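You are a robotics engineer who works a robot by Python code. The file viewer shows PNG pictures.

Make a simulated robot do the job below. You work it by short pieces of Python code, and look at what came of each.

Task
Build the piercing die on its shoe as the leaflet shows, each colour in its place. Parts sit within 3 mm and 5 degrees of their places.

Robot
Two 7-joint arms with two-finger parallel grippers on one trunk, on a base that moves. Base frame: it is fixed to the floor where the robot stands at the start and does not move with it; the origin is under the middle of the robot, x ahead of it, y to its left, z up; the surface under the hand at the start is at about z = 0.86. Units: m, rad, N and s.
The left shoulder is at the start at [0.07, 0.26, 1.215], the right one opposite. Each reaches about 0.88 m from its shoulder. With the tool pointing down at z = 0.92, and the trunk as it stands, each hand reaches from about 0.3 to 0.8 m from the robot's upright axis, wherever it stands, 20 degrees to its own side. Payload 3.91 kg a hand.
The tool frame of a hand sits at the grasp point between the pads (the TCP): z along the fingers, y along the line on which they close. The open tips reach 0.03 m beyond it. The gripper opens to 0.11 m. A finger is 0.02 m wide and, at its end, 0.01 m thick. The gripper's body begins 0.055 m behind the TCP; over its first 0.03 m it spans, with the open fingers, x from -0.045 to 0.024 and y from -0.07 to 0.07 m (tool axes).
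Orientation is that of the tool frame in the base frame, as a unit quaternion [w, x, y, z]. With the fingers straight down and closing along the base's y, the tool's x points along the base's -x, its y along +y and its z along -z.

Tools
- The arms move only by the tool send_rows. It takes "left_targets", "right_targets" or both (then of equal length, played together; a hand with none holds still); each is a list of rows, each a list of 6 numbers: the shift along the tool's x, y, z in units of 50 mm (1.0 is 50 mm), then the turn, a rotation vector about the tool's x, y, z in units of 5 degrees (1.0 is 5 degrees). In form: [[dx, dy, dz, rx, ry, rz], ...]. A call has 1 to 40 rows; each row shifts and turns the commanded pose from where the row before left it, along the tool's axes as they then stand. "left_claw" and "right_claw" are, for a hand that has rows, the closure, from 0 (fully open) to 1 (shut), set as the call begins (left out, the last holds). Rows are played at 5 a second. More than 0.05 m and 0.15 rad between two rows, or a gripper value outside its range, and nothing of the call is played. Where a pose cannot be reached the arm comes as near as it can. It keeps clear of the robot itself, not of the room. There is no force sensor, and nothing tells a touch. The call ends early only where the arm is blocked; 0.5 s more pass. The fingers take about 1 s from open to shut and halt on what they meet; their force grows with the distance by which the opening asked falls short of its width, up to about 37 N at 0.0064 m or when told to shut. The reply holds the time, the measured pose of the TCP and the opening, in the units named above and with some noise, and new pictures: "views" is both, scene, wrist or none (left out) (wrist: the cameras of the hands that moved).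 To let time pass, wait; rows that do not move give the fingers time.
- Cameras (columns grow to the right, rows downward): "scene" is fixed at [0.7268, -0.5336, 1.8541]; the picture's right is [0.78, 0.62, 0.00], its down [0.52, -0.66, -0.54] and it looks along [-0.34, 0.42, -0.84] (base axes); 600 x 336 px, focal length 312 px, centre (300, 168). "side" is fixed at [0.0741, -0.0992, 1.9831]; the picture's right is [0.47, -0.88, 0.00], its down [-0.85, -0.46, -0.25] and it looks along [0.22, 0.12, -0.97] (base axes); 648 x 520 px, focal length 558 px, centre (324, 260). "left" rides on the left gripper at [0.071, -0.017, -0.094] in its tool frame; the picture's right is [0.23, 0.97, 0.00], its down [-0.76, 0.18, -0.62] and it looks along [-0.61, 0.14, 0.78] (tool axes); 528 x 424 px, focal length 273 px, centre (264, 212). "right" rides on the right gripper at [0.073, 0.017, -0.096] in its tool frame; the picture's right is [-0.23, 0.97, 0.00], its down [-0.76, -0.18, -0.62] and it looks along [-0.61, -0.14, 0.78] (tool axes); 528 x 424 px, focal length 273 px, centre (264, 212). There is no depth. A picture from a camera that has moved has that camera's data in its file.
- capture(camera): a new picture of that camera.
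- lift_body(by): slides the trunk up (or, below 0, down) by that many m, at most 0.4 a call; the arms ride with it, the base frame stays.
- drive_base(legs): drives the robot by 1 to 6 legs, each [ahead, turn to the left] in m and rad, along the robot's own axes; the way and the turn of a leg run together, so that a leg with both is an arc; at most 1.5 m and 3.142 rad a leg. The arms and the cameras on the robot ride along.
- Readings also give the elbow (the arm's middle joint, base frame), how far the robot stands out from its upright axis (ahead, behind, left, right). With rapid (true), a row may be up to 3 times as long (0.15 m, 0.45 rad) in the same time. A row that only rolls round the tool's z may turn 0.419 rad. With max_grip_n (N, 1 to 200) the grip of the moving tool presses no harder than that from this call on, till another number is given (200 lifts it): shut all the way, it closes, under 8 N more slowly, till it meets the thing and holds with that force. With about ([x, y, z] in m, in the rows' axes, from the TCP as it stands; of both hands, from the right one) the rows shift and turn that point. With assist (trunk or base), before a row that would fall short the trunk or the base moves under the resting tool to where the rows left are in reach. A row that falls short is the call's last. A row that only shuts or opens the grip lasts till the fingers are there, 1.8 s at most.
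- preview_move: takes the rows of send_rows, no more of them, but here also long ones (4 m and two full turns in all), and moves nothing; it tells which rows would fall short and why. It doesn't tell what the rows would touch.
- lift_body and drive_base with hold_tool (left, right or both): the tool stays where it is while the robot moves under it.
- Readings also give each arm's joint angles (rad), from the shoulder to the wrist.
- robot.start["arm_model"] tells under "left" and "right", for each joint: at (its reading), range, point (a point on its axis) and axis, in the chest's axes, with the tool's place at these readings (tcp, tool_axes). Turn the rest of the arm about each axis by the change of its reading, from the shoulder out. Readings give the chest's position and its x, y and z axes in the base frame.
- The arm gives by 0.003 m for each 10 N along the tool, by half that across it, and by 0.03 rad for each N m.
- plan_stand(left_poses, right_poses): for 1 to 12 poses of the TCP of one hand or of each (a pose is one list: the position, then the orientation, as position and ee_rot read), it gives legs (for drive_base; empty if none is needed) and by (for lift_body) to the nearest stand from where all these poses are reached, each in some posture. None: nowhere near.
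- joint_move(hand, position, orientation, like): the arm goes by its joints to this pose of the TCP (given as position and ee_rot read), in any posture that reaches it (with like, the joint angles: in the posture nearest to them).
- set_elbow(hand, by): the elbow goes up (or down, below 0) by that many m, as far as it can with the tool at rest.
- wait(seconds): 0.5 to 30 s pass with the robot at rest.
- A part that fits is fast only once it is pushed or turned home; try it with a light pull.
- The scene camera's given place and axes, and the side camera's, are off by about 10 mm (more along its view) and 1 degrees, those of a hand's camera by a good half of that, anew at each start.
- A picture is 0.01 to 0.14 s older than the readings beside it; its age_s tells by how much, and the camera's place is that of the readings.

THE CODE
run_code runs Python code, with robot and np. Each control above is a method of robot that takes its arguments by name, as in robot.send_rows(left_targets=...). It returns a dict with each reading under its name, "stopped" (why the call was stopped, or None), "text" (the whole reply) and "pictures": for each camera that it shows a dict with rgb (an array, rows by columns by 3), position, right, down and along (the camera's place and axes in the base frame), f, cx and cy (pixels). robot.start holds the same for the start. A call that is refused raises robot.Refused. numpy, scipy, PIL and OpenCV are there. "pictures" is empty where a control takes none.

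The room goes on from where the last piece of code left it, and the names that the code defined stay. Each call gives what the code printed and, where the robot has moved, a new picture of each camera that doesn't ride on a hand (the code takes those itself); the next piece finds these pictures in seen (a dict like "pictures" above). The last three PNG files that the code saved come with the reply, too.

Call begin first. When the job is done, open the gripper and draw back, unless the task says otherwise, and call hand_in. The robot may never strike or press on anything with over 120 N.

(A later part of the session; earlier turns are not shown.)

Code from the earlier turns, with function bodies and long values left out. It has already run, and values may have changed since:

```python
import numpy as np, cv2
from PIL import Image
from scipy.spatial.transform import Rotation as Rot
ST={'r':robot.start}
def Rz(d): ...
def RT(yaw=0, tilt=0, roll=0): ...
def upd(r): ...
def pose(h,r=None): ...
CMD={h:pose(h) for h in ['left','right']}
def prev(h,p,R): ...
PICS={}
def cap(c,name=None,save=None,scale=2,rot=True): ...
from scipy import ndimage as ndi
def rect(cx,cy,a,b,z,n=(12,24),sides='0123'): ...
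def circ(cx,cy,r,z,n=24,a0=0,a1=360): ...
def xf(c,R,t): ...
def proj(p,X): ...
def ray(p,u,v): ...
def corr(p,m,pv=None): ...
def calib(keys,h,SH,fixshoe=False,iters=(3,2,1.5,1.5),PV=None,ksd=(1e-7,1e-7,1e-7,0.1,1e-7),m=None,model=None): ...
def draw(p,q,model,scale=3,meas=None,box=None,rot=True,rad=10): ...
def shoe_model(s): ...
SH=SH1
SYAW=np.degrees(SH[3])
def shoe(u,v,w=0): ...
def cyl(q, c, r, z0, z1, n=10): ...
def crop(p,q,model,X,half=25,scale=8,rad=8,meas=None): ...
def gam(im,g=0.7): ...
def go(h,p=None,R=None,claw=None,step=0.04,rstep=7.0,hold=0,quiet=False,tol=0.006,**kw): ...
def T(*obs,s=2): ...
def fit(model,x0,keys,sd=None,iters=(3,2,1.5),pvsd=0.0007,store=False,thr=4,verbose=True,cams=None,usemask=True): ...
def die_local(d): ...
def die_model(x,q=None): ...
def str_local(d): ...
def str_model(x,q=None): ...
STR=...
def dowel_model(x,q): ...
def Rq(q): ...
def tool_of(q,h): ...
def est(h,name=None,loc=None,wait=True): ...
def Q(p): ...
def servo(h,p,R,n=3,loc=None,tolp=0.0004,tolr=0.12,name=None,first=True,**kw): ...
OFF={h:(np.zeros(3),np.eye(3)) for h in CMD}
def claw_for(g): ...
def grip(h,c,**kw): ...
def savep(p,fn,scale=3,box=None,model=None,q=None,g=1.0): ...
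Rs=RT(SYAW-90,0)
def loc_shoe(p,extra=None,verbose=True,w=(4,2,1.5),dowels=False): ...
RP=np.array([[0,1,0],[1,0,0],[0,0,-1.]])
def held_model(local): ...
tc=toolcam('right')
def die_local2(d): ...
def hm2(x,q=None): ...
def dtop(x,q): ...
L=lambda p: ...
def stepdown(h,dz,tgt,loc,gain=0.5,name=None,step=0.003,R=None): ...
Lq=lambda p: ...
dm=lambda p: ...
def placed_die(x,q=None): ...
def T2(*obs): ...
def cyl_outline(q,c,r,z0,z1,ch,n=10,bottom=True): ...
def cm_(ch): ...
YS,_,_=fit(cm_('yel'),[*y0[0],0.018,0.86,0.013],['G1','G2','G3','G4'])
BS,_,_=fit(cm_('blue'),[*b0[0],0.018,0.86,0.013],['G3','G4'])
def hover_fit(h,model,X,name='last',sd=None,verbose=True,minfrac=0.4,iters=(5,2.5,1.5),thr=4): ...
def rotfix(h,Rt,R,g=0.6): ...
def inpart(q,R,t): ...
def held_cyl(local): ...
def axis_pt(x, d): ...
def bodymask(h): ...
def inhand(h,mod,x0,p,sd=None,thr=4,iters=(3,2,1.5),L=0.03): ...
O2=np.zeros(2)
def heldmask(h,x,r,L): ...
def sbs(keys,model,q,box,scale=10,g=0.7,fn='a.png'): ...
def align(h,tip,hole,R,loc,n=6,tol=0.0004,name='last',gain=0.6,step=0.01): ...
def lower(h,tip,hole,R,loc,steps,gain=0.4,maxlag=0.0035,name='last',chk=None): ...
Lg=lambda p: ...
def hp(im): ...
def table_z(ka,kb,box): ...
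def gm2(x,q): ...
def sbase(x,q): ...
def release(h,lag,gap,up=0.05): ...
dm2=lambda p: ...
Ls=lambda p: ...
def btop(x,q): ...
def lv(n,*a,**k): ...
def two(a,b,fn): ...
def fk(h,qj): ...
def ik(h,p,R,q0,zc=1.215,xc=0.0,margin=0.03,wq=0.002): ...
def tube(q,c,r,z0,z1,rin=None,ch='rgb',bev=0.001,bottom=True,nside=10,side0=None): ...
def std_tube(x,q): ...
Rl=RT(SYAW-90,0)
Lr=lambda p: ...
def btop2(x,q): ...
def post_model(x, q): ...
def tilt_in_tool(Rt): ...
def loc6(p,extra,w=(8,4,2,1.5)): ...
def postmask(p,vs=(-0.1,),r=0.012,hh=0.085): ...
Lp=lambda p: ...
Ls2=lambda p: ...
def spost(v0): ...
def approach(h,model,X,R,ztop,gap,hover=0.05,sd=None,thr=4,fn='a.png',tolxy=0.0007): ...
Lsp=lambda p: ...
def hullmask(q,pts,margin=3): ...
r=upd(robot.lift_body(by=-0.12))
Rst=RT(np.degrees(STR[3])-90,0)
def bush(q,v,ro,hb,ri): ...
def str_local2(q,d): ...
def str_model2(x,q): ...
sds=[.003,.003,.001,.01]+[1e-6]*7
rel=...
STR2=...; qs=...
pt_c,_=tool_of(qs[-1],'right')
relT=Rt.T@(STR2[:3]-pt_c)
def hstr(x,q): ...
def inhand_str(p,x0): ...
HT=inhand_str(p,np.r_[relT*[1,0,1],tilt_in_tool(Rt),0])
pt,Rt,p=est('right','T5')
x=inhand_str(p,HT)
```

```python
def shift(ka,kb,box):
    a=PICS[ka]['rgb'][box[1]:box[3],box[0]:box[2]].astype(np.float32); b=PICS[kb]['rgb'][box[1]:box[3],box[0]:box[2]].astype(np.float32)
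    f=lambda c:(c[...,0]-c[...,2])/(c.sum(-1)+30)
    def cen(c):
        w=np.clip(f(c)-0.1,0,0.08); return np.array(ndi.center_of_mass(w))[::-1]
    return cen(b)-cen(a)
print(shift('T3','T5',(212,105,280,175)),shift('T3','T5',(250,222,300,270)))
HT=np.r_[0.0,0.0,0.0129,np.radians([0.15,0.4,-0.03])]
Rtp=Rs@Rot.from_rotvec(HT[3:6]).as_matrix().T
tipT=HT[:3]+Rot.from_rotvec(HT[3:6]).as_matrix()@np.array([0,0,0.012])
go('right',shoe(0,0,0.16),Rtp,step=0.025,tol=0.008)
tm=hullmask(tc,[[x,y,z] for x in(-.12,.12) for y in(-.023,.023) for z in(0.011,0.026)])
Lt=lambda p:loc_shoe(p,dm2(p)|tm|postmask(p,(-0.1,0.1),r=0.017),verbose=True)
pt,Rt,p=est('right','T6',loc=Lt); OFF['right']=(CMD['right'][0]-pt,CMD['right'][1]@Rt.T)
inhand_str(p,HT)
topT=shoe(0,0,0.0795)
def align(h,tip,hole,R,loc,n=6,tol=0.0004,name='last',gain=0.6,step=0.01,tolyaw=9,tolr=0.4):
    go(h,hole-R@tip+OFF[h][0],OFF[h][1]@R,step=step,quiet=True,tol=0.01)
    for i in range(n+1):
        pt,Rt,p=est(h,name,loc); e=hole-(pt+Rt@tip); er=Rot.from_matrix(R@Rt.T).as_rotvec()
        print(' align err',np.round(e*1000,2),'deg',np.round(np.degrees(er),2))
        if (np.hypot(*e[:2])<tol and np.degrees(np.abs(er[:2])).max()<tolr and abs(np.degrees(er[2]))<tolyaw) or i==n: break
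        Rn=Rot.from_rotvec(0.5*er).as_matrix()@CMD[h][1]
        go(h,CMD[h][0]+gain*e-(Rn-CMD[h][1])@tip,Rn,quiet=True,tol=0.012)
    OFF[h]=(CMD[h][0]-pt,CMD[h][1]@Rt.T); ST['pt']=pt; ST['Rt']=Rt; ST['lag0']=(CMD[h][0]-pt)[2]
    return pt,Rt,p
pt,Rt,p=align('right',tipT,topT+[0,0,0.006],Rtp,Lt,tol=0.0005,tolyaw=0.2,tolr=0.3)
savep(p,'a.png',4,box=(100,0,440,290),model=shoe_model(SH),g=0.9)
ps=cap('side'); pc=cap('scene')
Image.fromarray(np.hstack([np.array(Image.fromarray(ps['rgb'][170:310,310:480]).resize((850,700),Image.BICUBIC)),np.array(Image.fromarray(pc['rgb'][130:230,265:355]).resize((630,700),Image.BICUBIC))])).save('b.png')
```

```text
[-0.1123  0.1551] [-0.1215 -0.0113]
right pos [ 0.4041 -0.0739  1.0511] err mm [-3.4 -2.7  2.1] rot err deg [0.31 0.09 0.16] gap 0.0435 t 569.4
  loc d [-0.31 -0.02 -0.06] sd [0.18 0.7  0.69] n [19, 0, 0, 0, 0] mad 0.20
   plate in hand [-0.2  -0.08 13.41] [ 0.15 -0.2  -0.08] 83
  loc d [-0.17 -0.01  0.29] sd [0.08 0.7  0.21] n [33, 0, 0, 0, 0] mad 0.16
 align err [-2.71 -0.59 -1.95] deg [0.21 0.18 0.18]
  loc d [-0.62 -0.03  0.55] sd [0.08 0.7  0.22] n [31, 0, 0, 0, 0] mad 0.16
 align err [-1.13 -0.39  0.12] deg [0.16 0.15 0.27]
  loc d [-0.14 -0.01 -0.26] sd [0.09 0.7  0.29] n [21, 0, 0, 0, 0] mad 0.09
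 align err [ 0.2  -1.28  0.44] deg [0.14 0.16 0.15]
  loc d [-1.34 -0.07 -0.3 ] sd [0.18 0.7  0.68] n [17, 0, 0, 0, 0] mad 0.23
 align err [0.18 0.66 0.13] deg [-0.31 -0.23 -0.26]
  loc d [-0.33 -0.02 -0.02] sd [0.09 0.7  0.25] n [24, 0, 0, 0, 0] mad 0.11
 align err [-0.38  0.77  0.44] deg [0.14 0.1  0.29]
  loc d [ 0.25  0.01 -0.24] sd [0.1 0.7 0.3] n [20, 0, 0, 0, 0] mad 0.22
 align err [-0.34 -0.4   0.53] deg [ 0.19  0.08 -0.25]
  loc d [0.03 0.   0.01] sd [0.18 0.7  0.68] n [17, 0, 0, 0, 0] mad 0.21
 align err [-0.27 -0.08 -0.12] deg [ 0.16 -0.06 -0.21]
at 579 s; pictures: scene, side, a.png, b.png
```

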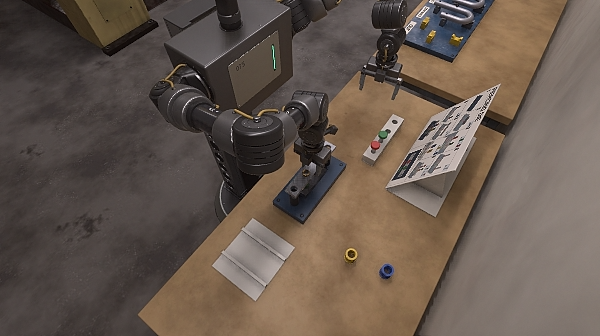

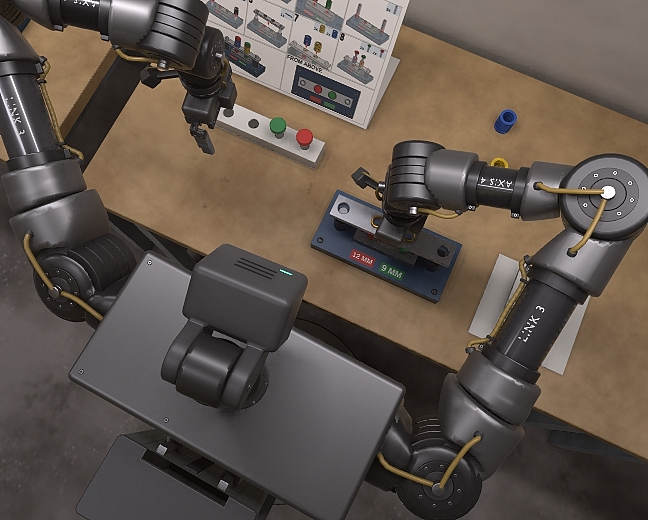

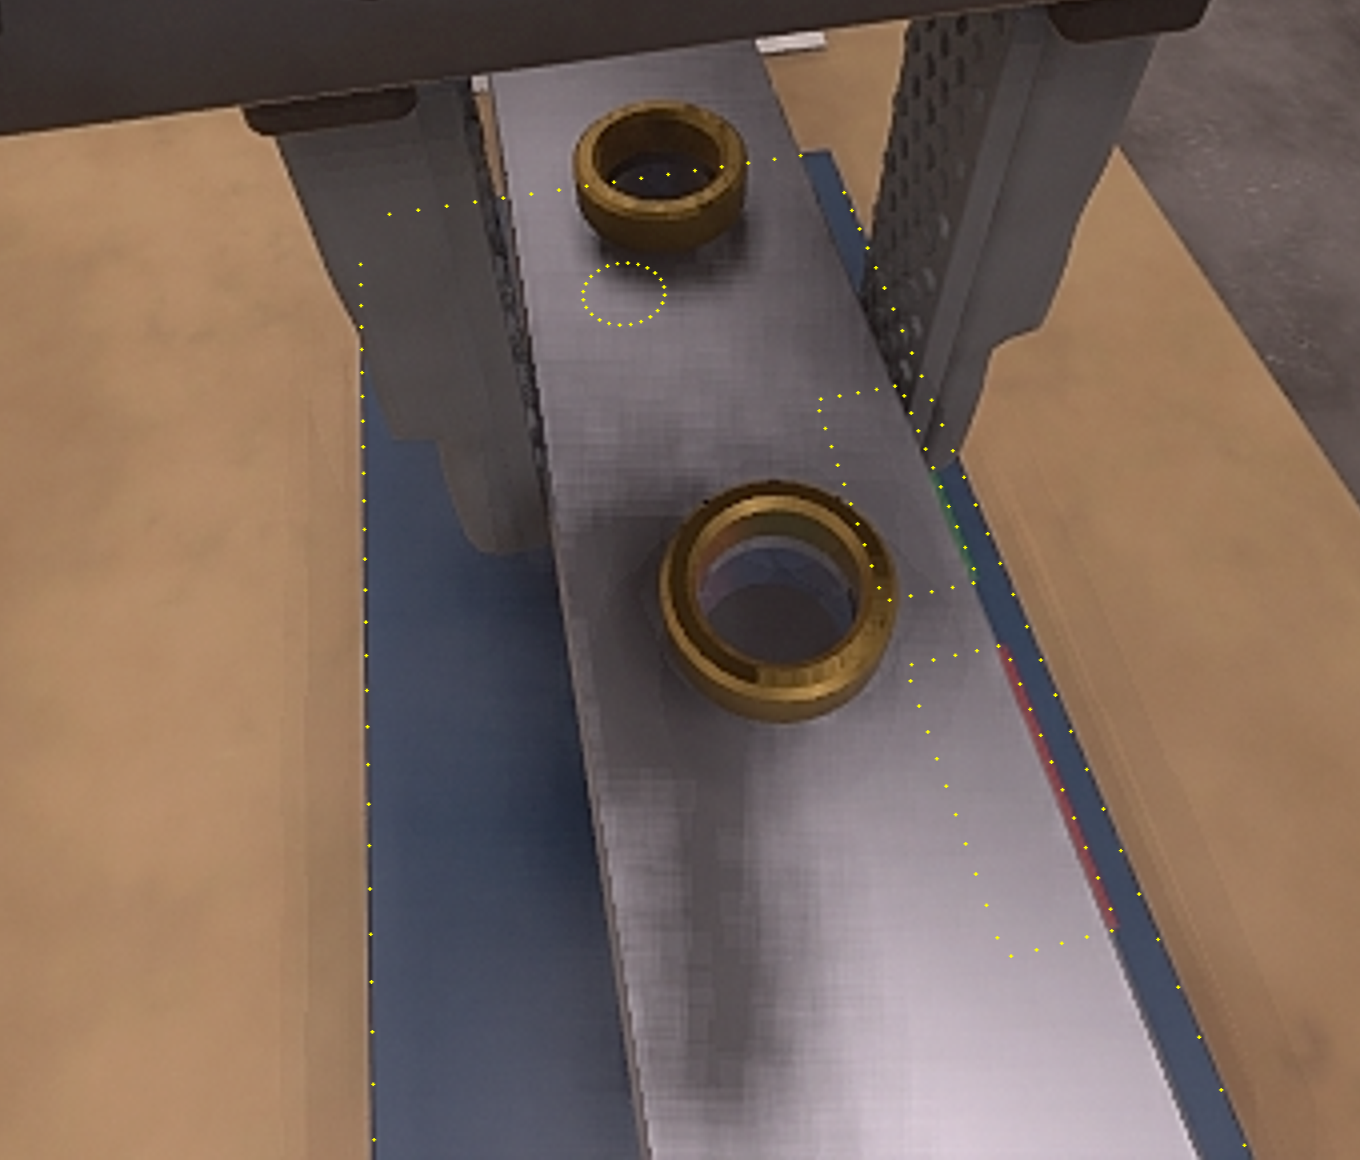

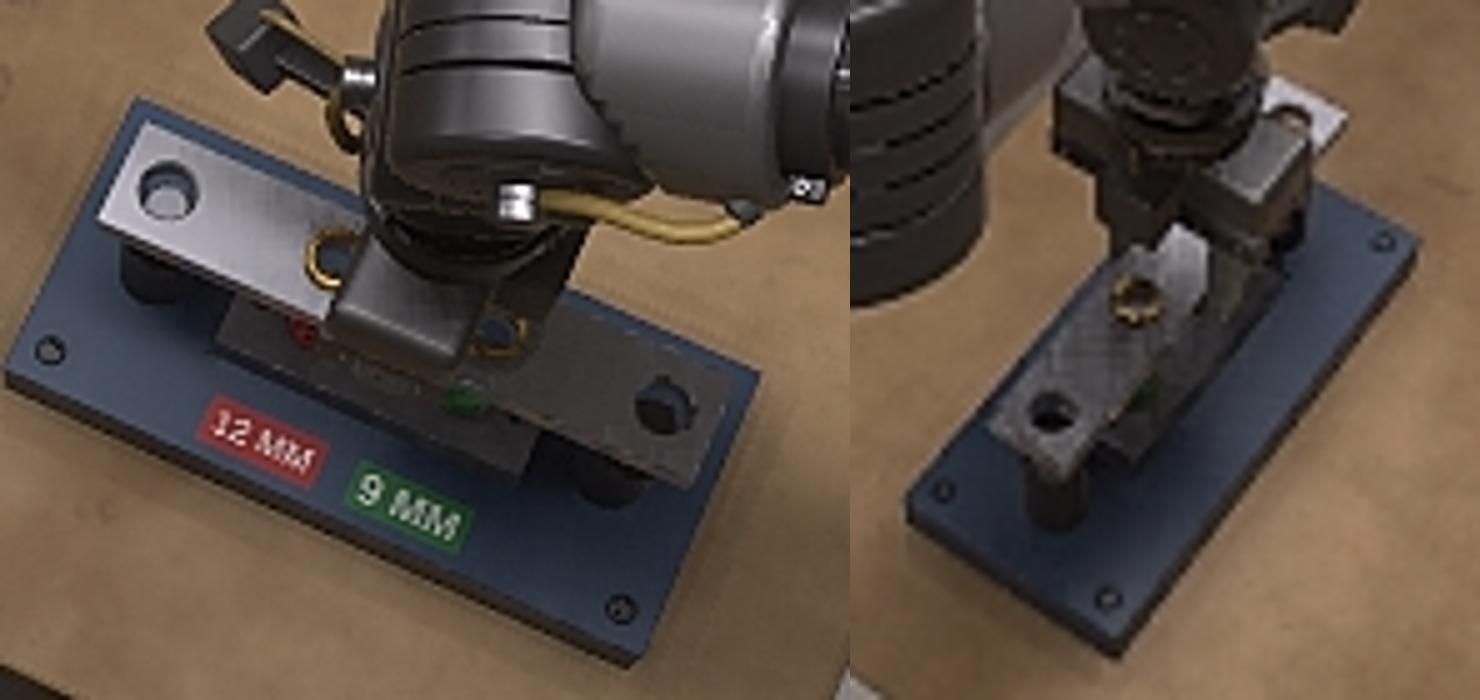

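```python
tm=hullmask(tc,[[x,y,z] for x in(-.12,.12) for y in(-.022,.022) for z in(0.012,0.025)],1)
Lt=lambda p:loc_shoe(p,tm,verbose=False)
pt,Rt,p=lower('right',tipT,topT,Rtp,Lt,[0.003,0.003,0.002,0.002,0.003,0.003],maxlag=0.003,chk=lambda p:inhand_str(p,HT))
ps=cap('side'); pc=cap('scene')
def fixedcrop(fn='b.png'):
    ps=cap('side'); pc=cap('scene')
    Image.fromarray(gam(np.hstack([np.array(Image.fromarray(ps['rgb'][170:310,310:480]).resize((850,700),Image.BICUBIC)),np.array(Image.fromarray(pc['rgb'][130:230,265:355]).resize((630,700),Image.BICUBIC))]),0.8)).save(fn)
fixedcrop()
```

```text
tip [ 0.71 -0.85  2.62] lag -0.5 cmd-true [1.4 1.1] rot [ 0.18 -0.01  0.03] gap 0.0435
   plate in hand [-0.18 -0.08 13.33] [ 0.16 -0.1  -0.07] 78
 tip [ 0.53 -0.9   0.59] lag 0.5 cmd-true [1.2 1.5] rot [ 0.12  0.02 -0.  ] gap 0.0435
   plate in hand [ 0.01  0.06 13.  ] [0.15 0.21 0.02] 79
 tip [-0.29 -0.12 -2.25] lag -0.4 cmd-true [1.9 1.1] rot [ 0.13 -0.01  0.08] gap 0.0435
   plate in hand [-0.05 -0.02 13.1 ] [0.16 0.09 0.01] 78
 tip [-0.09 -0.46 -4.28] lag -0.4 cmd-true [1.8 1.5] rot [ 0.17 -0.   -0.05] gap 0.0435
   plate in hand [-0.    0.01 13.05] [0.16 0.21 0.05] 78
 tip [-0.11 -0.27 -8.12] lag -1.2 cmd-true [1.8 1.5] rot [0.15 0.1  0.04] gap 0.0435
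   plate in hand [-0.08 -0.01 13.2 ] [ 0.16  0.1  -0.03] 78
 tip [  0.59  -0.25 -10.4 ] lag -0.5 cmd-true [1.1 1.7] rot [ 0.19  0.05 -0.01] gap 0.0435
   plate in hand [-0.05  0.   13.12] [ 0.16  0.13 -0.01] 78
at 586 s; pictures: scene, side, b.png
```

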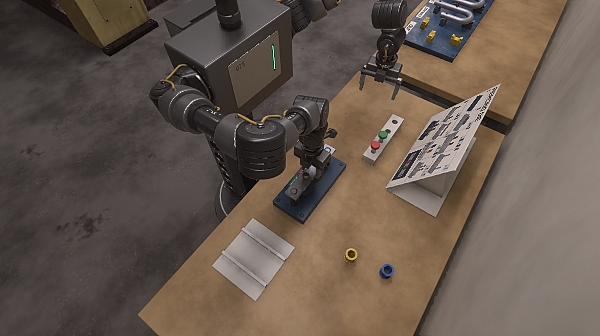

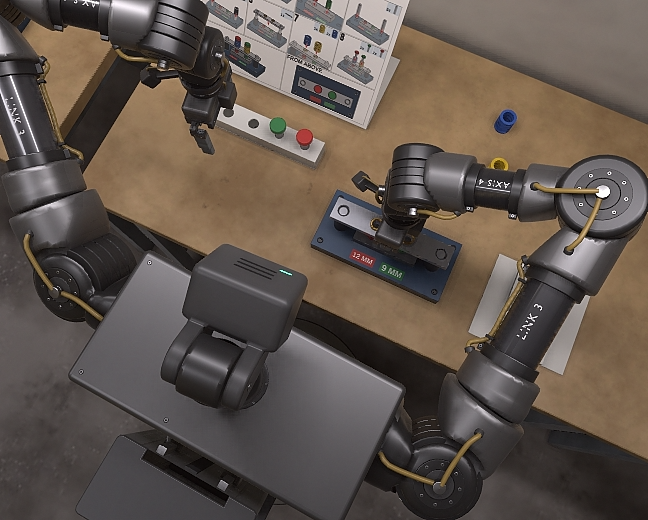

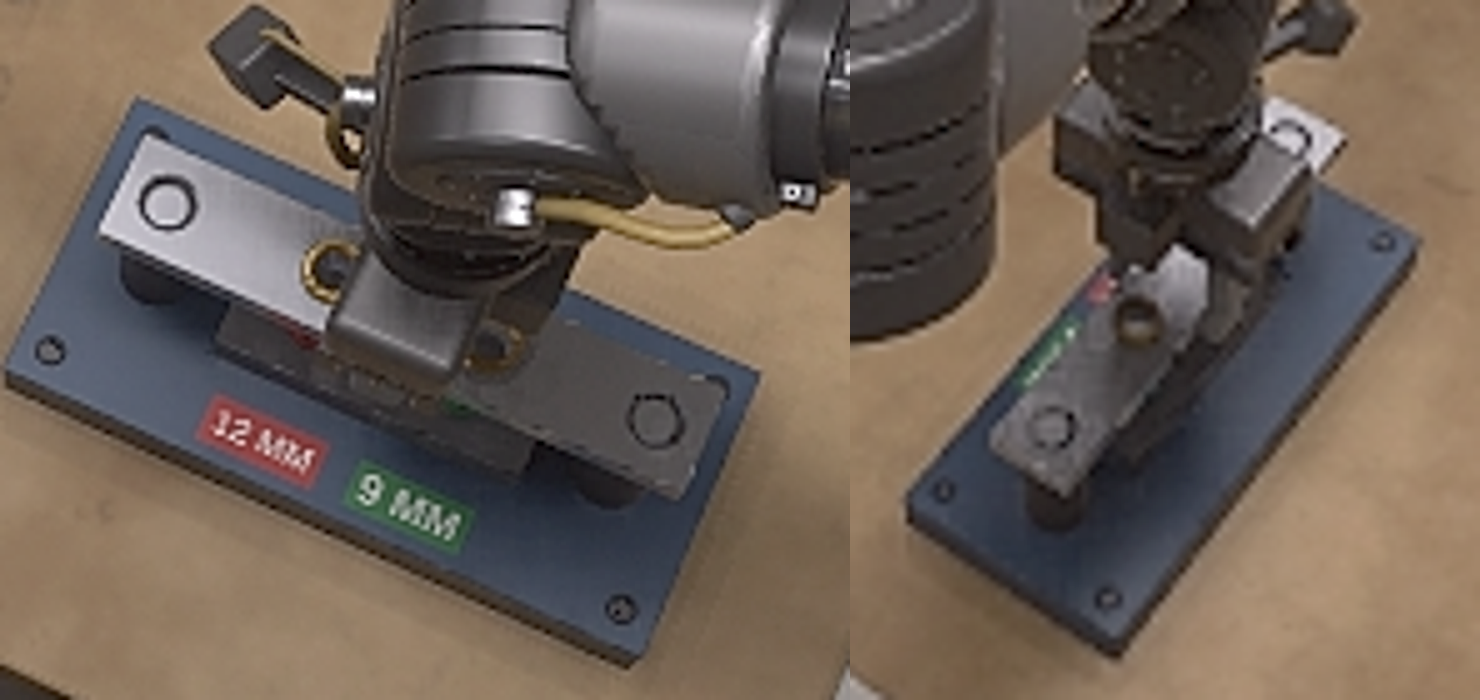

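```python
seatT=shoe(-0.0002,-0.0004,0.052)
pt,Rt,p=lower('right',tipT,seatT,Rtp,Lt,[0.005,0.005,0.004,0.002,0.002,0.002,0.002,0.002],gain=0.4,maxlag=0.004,chk=lambda p:inhand_str(p,HT))
fixedcrop()
```

```text
tip [-0.07  0.91 11.18] lag -1.4 cmd-true [1.6 0.8] rot [0.12 0.1  0.04] gap 0.0435
   plate in hand [-0.11 -0.03 13.22] [ 0.16  0.07 -0.03] 79
 tip [-0.31  1.16  7.59] lag -0.0 cmd-true [2.  0.2] rot [-0.05 -0.13  0.04] gap 0.0435
   plate in hand [-0.18 -0.06 13.32] [ 0.16 -0.04 -0.1 ] 74
 tip [0.39 0.96 4.28] lag 0.7 cmd-true [ 1.5 -0.2] rot [-0.24 -0.2   0.08] gap 0.0435
   plate in hand [ 0.    0.04 13.05] [0.15 0.2  0.01] 78
 tip [-0.47  0.65  3.15] lag 1.5 cmd-true [ 2.2 -0.3] rot [-0.28 -0.22  0.08] gap 0.0435
   plate in hand [-0.2  -0.09 13.37] [ 0.16 -0.13 -0.09] 75
 tip [-0.11 -0.13 -0.07] lag 0.3 cmd-true [1.9 0.4] rot [0.23 0.15 0.01] gap 0.0435
   plate in hand [-0.03 -0.02 12.99] [ 0.16  0.16 -0.02] 77
 tip [ 0.35 -0.02 -0.1 ] lag 2.3 cmd-true [1.5 0.3] rot [ 0.17  0.07 -0.05] gap 0.0435
   plate in hand [ 0.03  0.05 12.93] [0.15 0.4  0.07] 80
 tip [-0.07  0.18 -0.1 ] lag 4.3 cmd-true [1.8 0.1] rot [ 0.02 -0.02  0.02] gap 0.0435
   plate in hand [-0.    0.05 12.99] [0.15 0.31 0.04] 81
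 contact
at 594 s; pictures: scene, side, b.png
```

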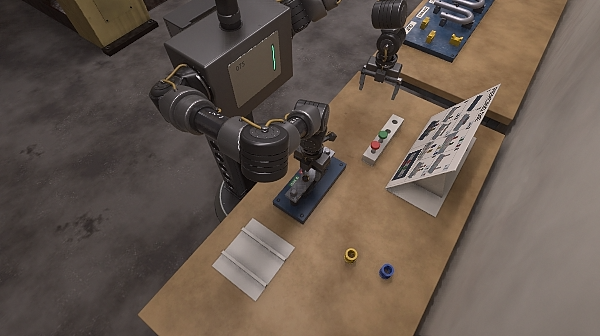

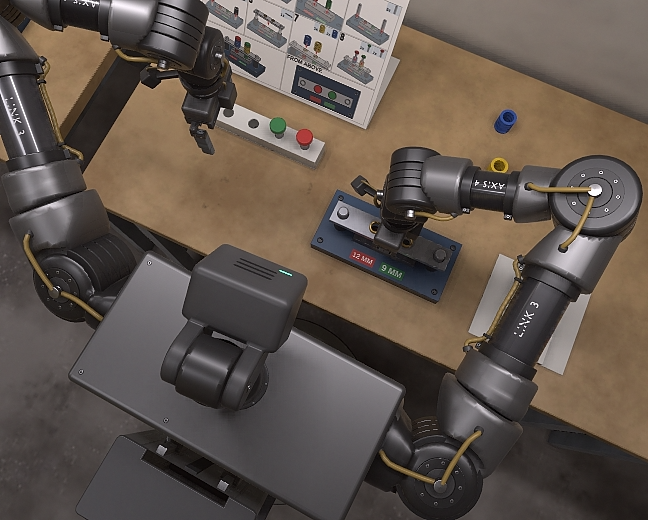

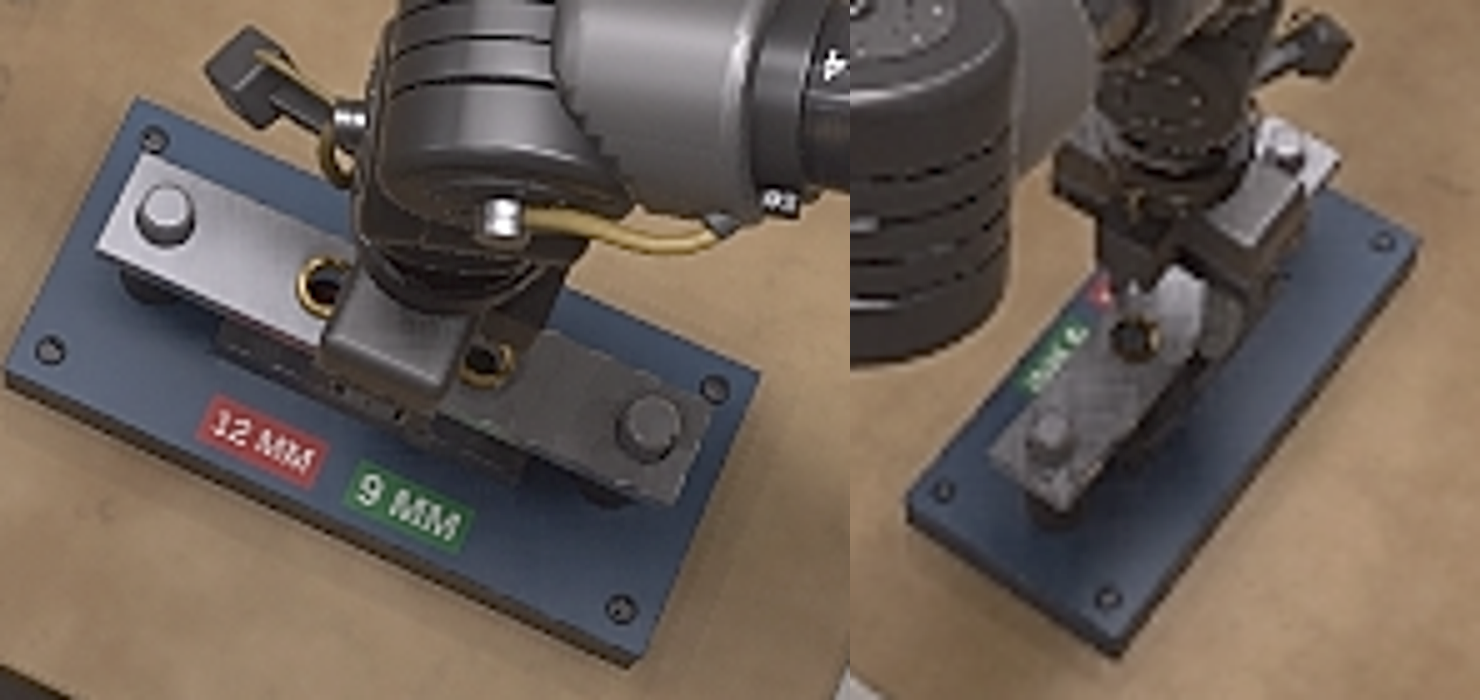

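```python
release('right',0.0045,0.07,up=0.06)
platem=lambda p:hullmask(Q(p),[shoe(u,v,w) for u in(-.024,.024) for v in(-.122,.122) for w in(0,0.081)],1)
Ls3=lambda p:loc_shoe(p,platem(p))
go('right',shoe(0,0.01,0.18),Rs,claw=0,tol=0.008); est('right','U1',loc=Ls3)
go('right',shoe(0.01,0.0,0.19),RT(-177,0),tol=0.008); est('right','U2',loc=Ls3)
go('right',shoe(0.0,-0.01,0.18),RT(-267,0),tol=0.008); est('right','U3',loc=Ls3)
go('right',shoe(0.0,0.0,0.19),RT(-177,0),tol=0.008);go('right',shoe(0.0,0.0,0.19),RT(-87,0),tol=0.008)
go('right',shoe(-0.02,0.0,0.19),RT(-15,0),tol=0.008); est('right','U4',loc=Ls3)
def placed_str(x,q):
    R=Rz(SYAW+np.degrees(x[3])); t=shoe(*x[:3]); L=str_local2(inpart(q,R,t),STR2[4:11]); L=[L[0]]+L[3:]
    return [(xf(c,R,t),ch) for c,ch in L]
PS,qs,_=fit(placed_str,[0,0,0.064,0],['U1','U2','U3','U4'],iters=(2,1.5,1.5))
savep(PICS['U4'],'a.png',4,box=(70,0,460,240),model=placed_str(PS,qs[3]),q=qs[3],g=0.8)
go('right',shoe(0.0,-0.02,0.19),Rs,tol=0.008)
for z in(1.0,0.96,0.905): prev('right',[BS[0],BS[1],z],Rs)
```

```text
gap 0.0695
right pos [ 0.4058 -0.0721  1.0231] err mm [-3.3 -0.8 -0.5] rot err deg [ 0.3  -0.11  0.25] gap 0.0695 t 597.9
right pos [ 0.4034 -0.0608  1.0729] err mm [-3.6  0.4  3.9] rot err deg [ 0.24  0.09 -0.04] gap 0.1095 t 598.7
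  loc d [-1.01 -0.01  0.71] sd [0.07 0.14 0.24] n [66, 18, 17, 0, 0] mad 0.20
right pos [ 0.4156 -0.0712  1.0816] err mm [-1.9 -0.5  2.6] rot err deg [0.34 0.01 0.09] gap 0.1095 t 602.5
  loc d [-1.21  0.18 -0.2 ] sd [0.09 0.15 0.29] n [39, 0, 0, 0, 0] mad 0.19
right pos [ 0.4034 -0.0817  1.072 ] err mm [-4.7 -0.5  3. ] rot err deg [ 0.09 -0.24  0.24] gap 0.1095 t 606.0
  loc d [ 0.58 -0.35  0.68] sd [0.06 0.13 0.23] n [66, 30, 30, 0, 0] mad 0.16
right pos [ 0.4061 -0.0728  1.0822] err mm [-1.4 -1.6  3.2] rot err deg [0.23 0.01 0.32] gap 0.1095 t 609.5
right pos [ 0.4051 -0.0719  1.0828] err mm [-2.4 -0.7  3.8] rot err deg [0.08 0.08 0.08] gap 0.1095 t 612.8
right pos [ 0.3848 -0.0741  1.0815] err mm [-2.8 -1.8  2.5] rot err deg [ 0.11 -0.01  0.3 ] gap 0.1095 t 615.4
  loc d [ 0.33 -0.44  0.36] sd [0.07 0.11 0.35] n [35, 30, 30, 0, 0] mad 0.17
fit [-0.18 -0.04 64.22  0.39] sd [0.11 0.11 0.16 0.47] mad 0.26 n 599
right pos [ 0.4061 -0.0934  1.0802] err mm [-2.5 -2.2  1.2] rot err deg [ 0.08 -0.08 -0.04] gap 0.1095 t 618.5
right hand would fall short: row 9, 10 (row 9: joint 3 at its end (1 is at the shoulder); short by 0.037 m and 0.0 rad; no clear posture reaches the last pose from here; it does with the base 0.1 m ahead and 0.0 to the left; it does with the tool turned by [0.035, -0.524, 0.0] rad about the base axes; with assist the robot looks for a place from which the rows are in reach)
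right hand would fall short: row 9, 10 (row 9: joint 3 at its end (1 is at the shoulder); short by 0.036 m and 0.0 rad; no clear posture reaches the last pose from here; it does with the base 0.1 m ahead and 0.0 to the left; it does with the tool turned by [0.035, -0.524, 0.0] rad about the base axes; with assist the robot looks for a place from which the rows are in reach)
right hand would fall short: row 9, 10, 11 (row 9: joint 3 at its end (1 is at the shoulder); short by 0.005 m and 0.0 rad; no clear posture reaches the last pose from here; it does with the base 0.1 m ahead and 0.0 to the left; it does with the tool turned by [0.035, -0.524, 0.0] rad about the base axes; with assist the robot looks for a place from which the rows are in reach)
at 619 s; pictures: scene, side, a.png
```

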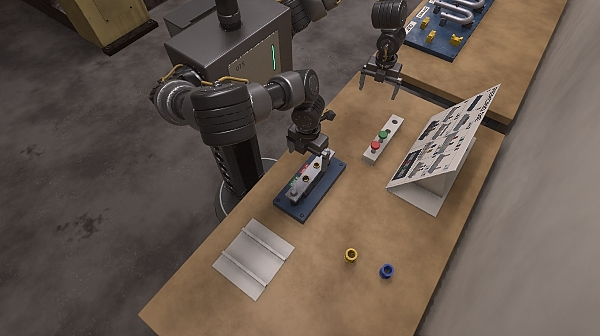

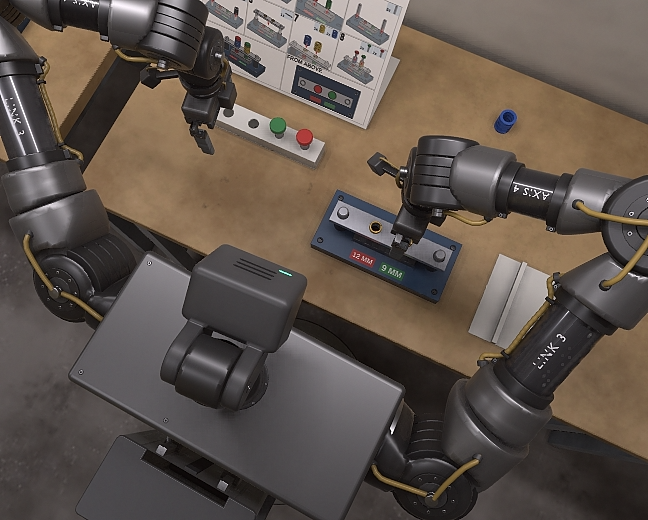

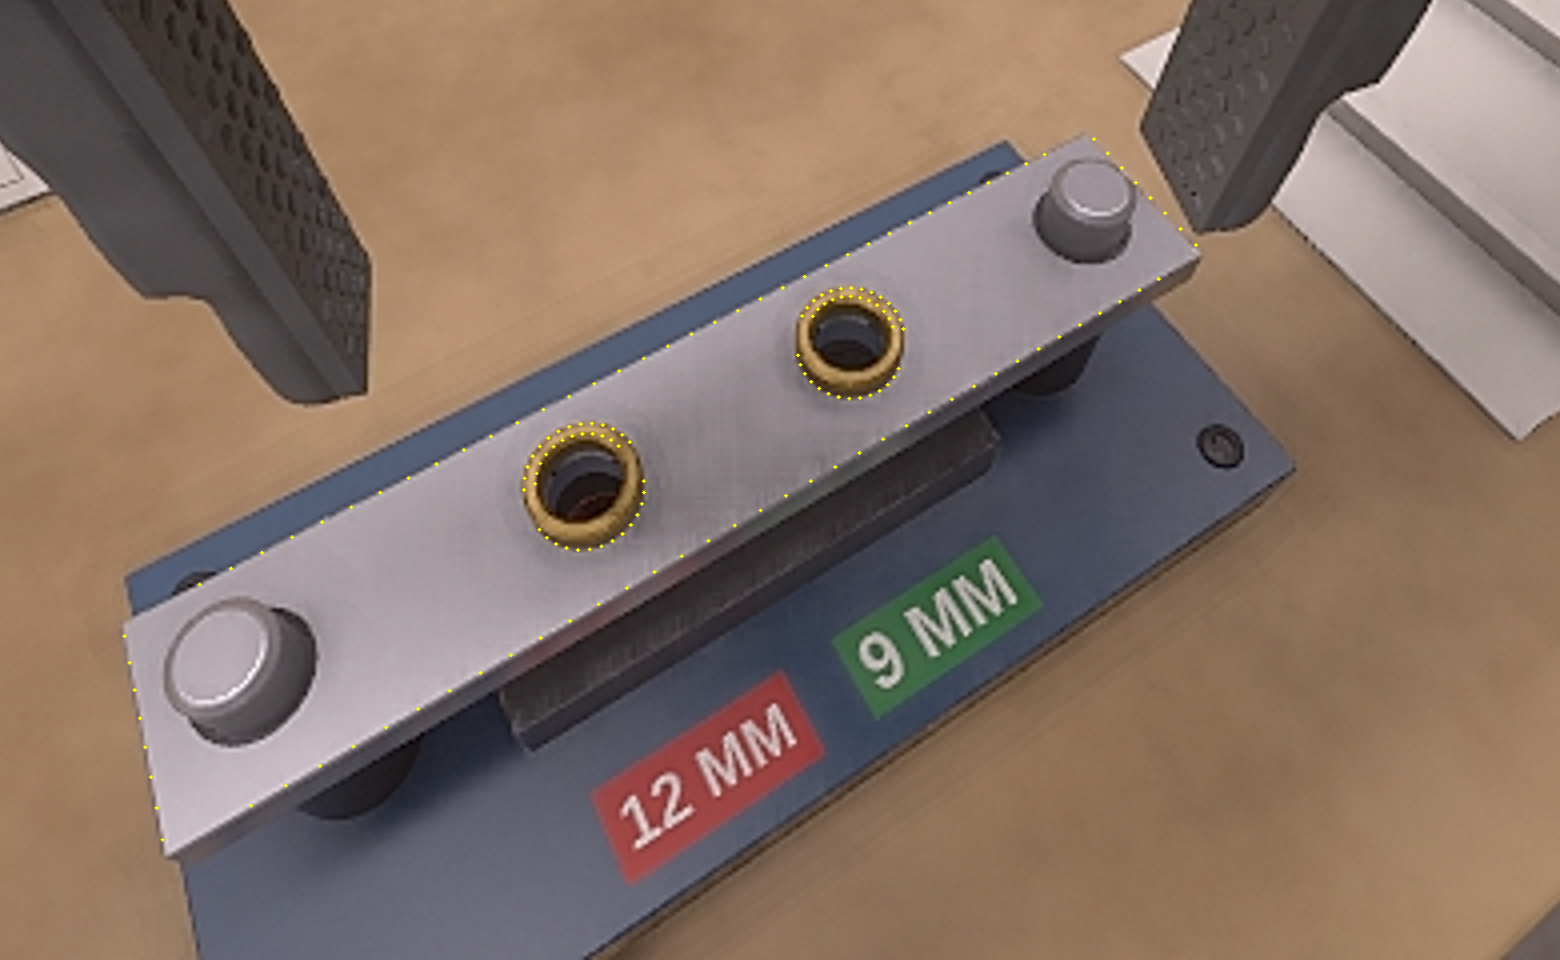

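```python
qr=np.array(ST['r']['right_joint angles'])
for hd in(0,12,17,22):
    Rb=Rz(-hd)
    for nm,P in dict(blue_hi=[BS[0],BS[1],0.99],blue=[BS[0],BS[1],0.9],yel=[YS[0],YS[1],0.9],redside=shoe(0,0.032,0.11),grnside_hi=shoe(0,-0.032,0.18)).items():
        q,e=ik('right',Rb@np.array(P),Rb@Rs,qr,1.236); print(hd,nm,q.round(2),round(e*1000,1))
```

```text
0 blue_hi [ 1.68 -0.09 -2.54  0.4  -0.94  0.86 -2.37] 43.0
0 blue [ 1.52 -0.1  -2.54  0.34 -0.83  0.78 -2.33] 47.0
0 yel [ 1.74  0.08 -2.54  1.01 -0.77  0.6  -2.1 ] 0.1
0 redside [ 1.99  0.04 -2.    2.06 -1.03  0.19 -1.22] 0.0
0 grnside_hi [ 2.15  0.25 -1.96  2.18 -1.06  0.33 -1.29] 0.0
12 blue_hi [ 1.7   0.13 -2.54  0.45 -1.11  0.88 -2.49] 11.5
12 blue [ 1.53  0.12 -2.54  0.38 -0.96  0.83 -2.41] 13.1
12 yel [ 1.82  0.44 -2.49  1.34 -0.82  0.39 -2.05] 0.0
12 redside [ 2.    0.25 -2.04  2.27 -1.04  0.11 -1.04] 0.0
12 grnside_hi [ 2.19  0.47 -2.01  2.39 -1.08  0.28 -1.11] 0.0
17 blue_hi [ 1.75  0.27 -2.54  0.59 -1.11  0.84 -2.46] 0.6
17 blue [ 1.57  0.25 -2.54  0.49 -0.97  0.81 -2.4 ] 0.8
17 yel [ 1.85  0.59 -2.48  1.44 -0.84  0.31 -2.04] 0.0
17 redside [ 2.01  0.34 -2.06  2.36 -1.05  0.07 -0.96] 0.0
17 grnside_hi [ 2.23  0.56 -2.04  2.48 -1.08  0.27 -1.04] 0.0
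22 blue_hi [ 1.86  0.46 -2.54  0.88 -1.03  0.71 -2.32] 0.2
22 blue [ 1.68  0.45 -2.54  0.82 -0.88  0.66 -2.25] 0.1
22 yel [ 1.88  0.74 -2.49  1.54 -0.87  0.25 -2.04] 0.0
22 redside [ 2.03  0.42 -2.09  2.45 -1.05  0.04 -0.89] 0.0
22 grnside_hi [ 2.51  0.45 -2.54  2.48 -0.69  0.27 -1.09] 14.0
at 619 s; pictures: none, as the robot has not moved
```

```python
go('right',[0.62,-0.2,1.06],Rs,tol=0.008)
go('right',[YS[0],YS[1]-0.0,0.99],RT(-150,0),tol=0.008); est('right','Y1')
go('right',[YS[0],YS[1],0.96],Rs,tol=0.008,claw=claw_for(0.065)); est('right','Y2')
def ring(q,c,ro,ri,z1,L,ch='rgb',bottom=True):
    d=np.array(q['position'][:2])-c[:2]; a=np.degrees(np.arctan2(d[1],d[0]))
    out=[(circ(c[0],c[1],ro,z1,20,a+100,a+260),ch),(circ(c[0],c[1],ri,z1,24),'dark'),(circ(c[0],c[1],ro,z1,14,a-60,a+60),'lum')]
    if bottom: out.append((circ(c[0],c[1],ro,z1-L,14,a-70,a+70),ch))
    return out
def spring_model(x,q): return ring(q,x[:2],x[3],x[5],x[2],x[4])
YS2,qs,_=fit(spring_model,[YS[0],YS[1],0.8995,0.0175,0.041,0.0124],['G1','G2','G3','G4','Y1','Y2'])
Image.fromarray(gam(np.hstack([crop(PICS[k],q,spring_model(YS2,q),YS2[:3]-[0,0,0.018],42,9) for k,q in zip(['Y1','Y2'],qs[4:])]),0.8)).save('a.png')
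```

```text
right pos [ 0.6226 -0.1993  1.063 ] err mm [2.6 0.7 3. ] rot err deg [ 0.09 -0.24  0.05] gap 0.1095 t 620.9
right pos [ 0.6672 -0.203   0.9913] err mm [-0.   0.8  1.3] rot err deg [ 0.03 -0.11  0.02] gap 0.1095 t 623.3
right pos [ 0.6668 -0.203   0.9619] err mm [-0.4  0.8  1.9] rot err deg [ 0.09 -0.24  0.13] gap 0.0651 t 626.3
fit [ 666.9  -203.41  900.32   17.91   42.     12.38] sd [0.3  0.46 0.66 0.07 0.23 0.06] mad 0.12 n 432
at 627 s; pictures: scene, side, a.png
```

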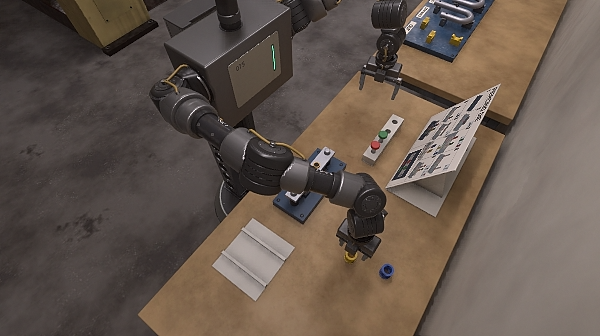

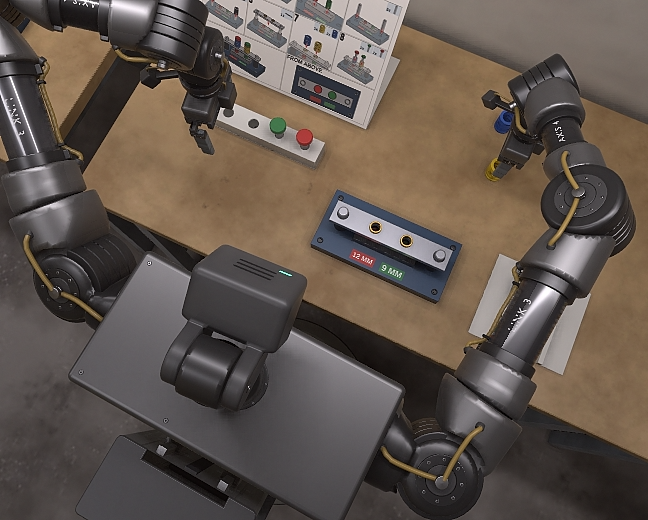

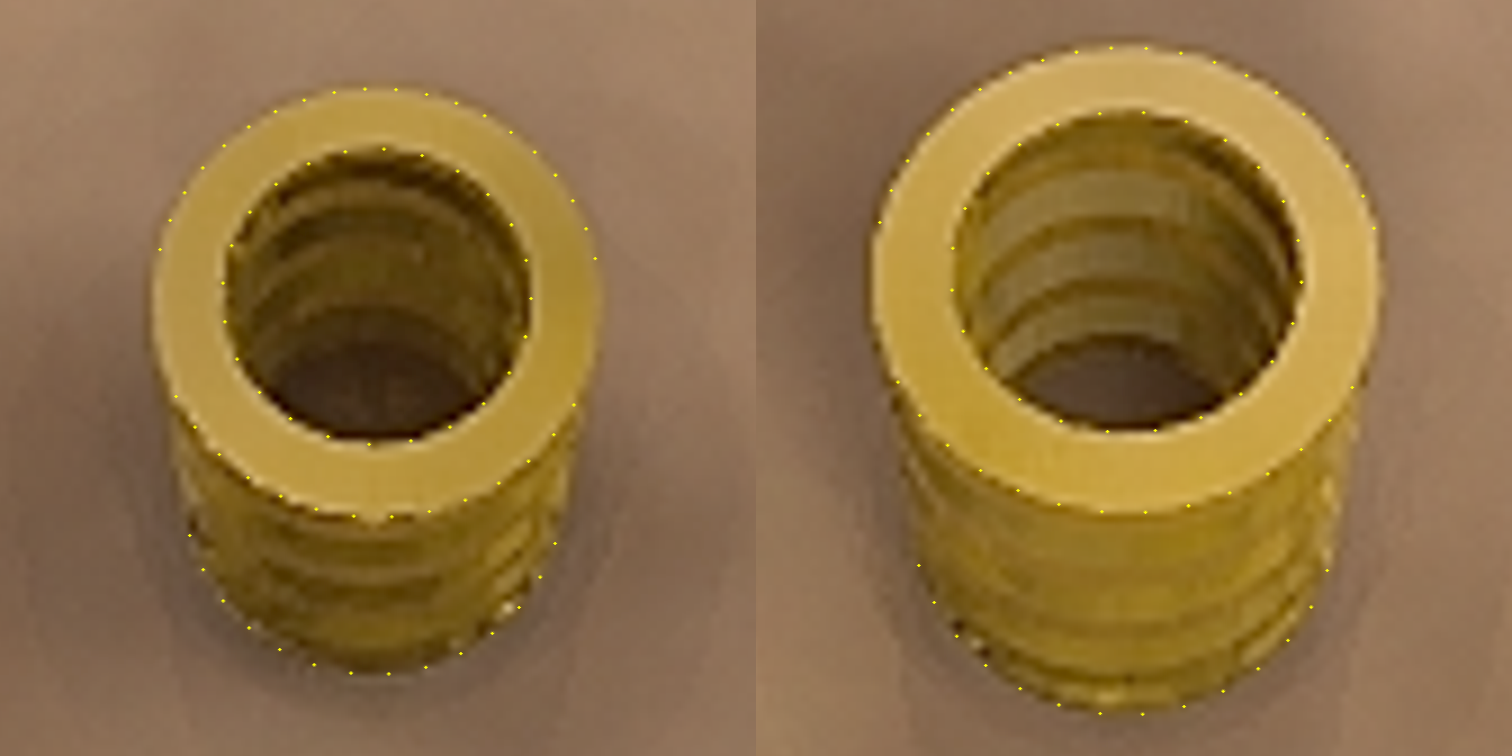

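```python
YS2[3:6]=[0.01795,0.042,0.01242]; YS2[2]=0.9005
rel,pt,Rt,p,x=approach('right',spring_model,YS2,Rs,0.006,0.065,hover=0.04,fn='b.png')
relY=Rt.T@rel
grip('right',1.0,max_grip_n=25)
spl=held_cyl(lambda q:ring(q,O2,0.01795,0.01242,0,0.042))
pt,Rt,p=est('right','Y3'); print('tilt by pose',np.degrees(tilt_in_tool(Rt)),'tcp-table',pt[2]-0.8585)
HY=inhand('right',spl,np.r_[relY*[1,0,1],tilt_in_tool(Rt)],p,sd=[.001,.001,.0005,.002,.003],L=0.042)
go('right',CMD['right'][0]+[0,0,0.13],step=0.02,tol=0.008)
pt,Rt,p=est('right','Y4')
inhand('right',spl,HY,p,L=0.042)
sbs(['Y3','Y4'],spl(HY,tc),tc,(215,125,310,235),8,g=0.8)
```

```text
part [ 0.667  -0.2032  0.9004] - tcp (base) [  1.    -1.57 -53.05] in tool [-1.63  0.7  53.06] edges 72/72
 part [ 0.6667 -0.2031  0.9   ] - tcp (base) [ -0.17   0.85 -36.9 ] in tool [ 0.81 -0.22 36.9 ] edges 70/72
 part [ 0.668  -0.2038  0.8996] - tcp (base) [ 0.14 -0.1  -6.59] in tool [-0.11  0.11  6.59] edges 68/72
[ 0.6679 -0.2037  0.9062] [ 0.0389 -0.2105 -0.0405] [1.67, 0.134, -2.255, 0.92, -1.061, 0.468, -2.318]
gap 0.0351
tilt by pose [ 0.0947 -0.0385] tcp-table 0.04674239032216554
   in hand top [-0.44 -0.06  6.21] tilt [ 0.09 -0.06] tip [-0.48 -0.12 48.21] edges 66/72 []
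right pos [ 0.6666 -0.2042  1.0348] err mm [-1.  -0.   1.3] rot err deg [ 0.06 -0.39  0.06] gap 0.0351 t 636.0
   in hand top [-0.86 -0.14  6.79] tilt [ 0.17 -0.92] tip [-1.54 -0.27 48.79] edges 72/72 []
at 637 s; pictures: scene, side, b.png, a.png
```

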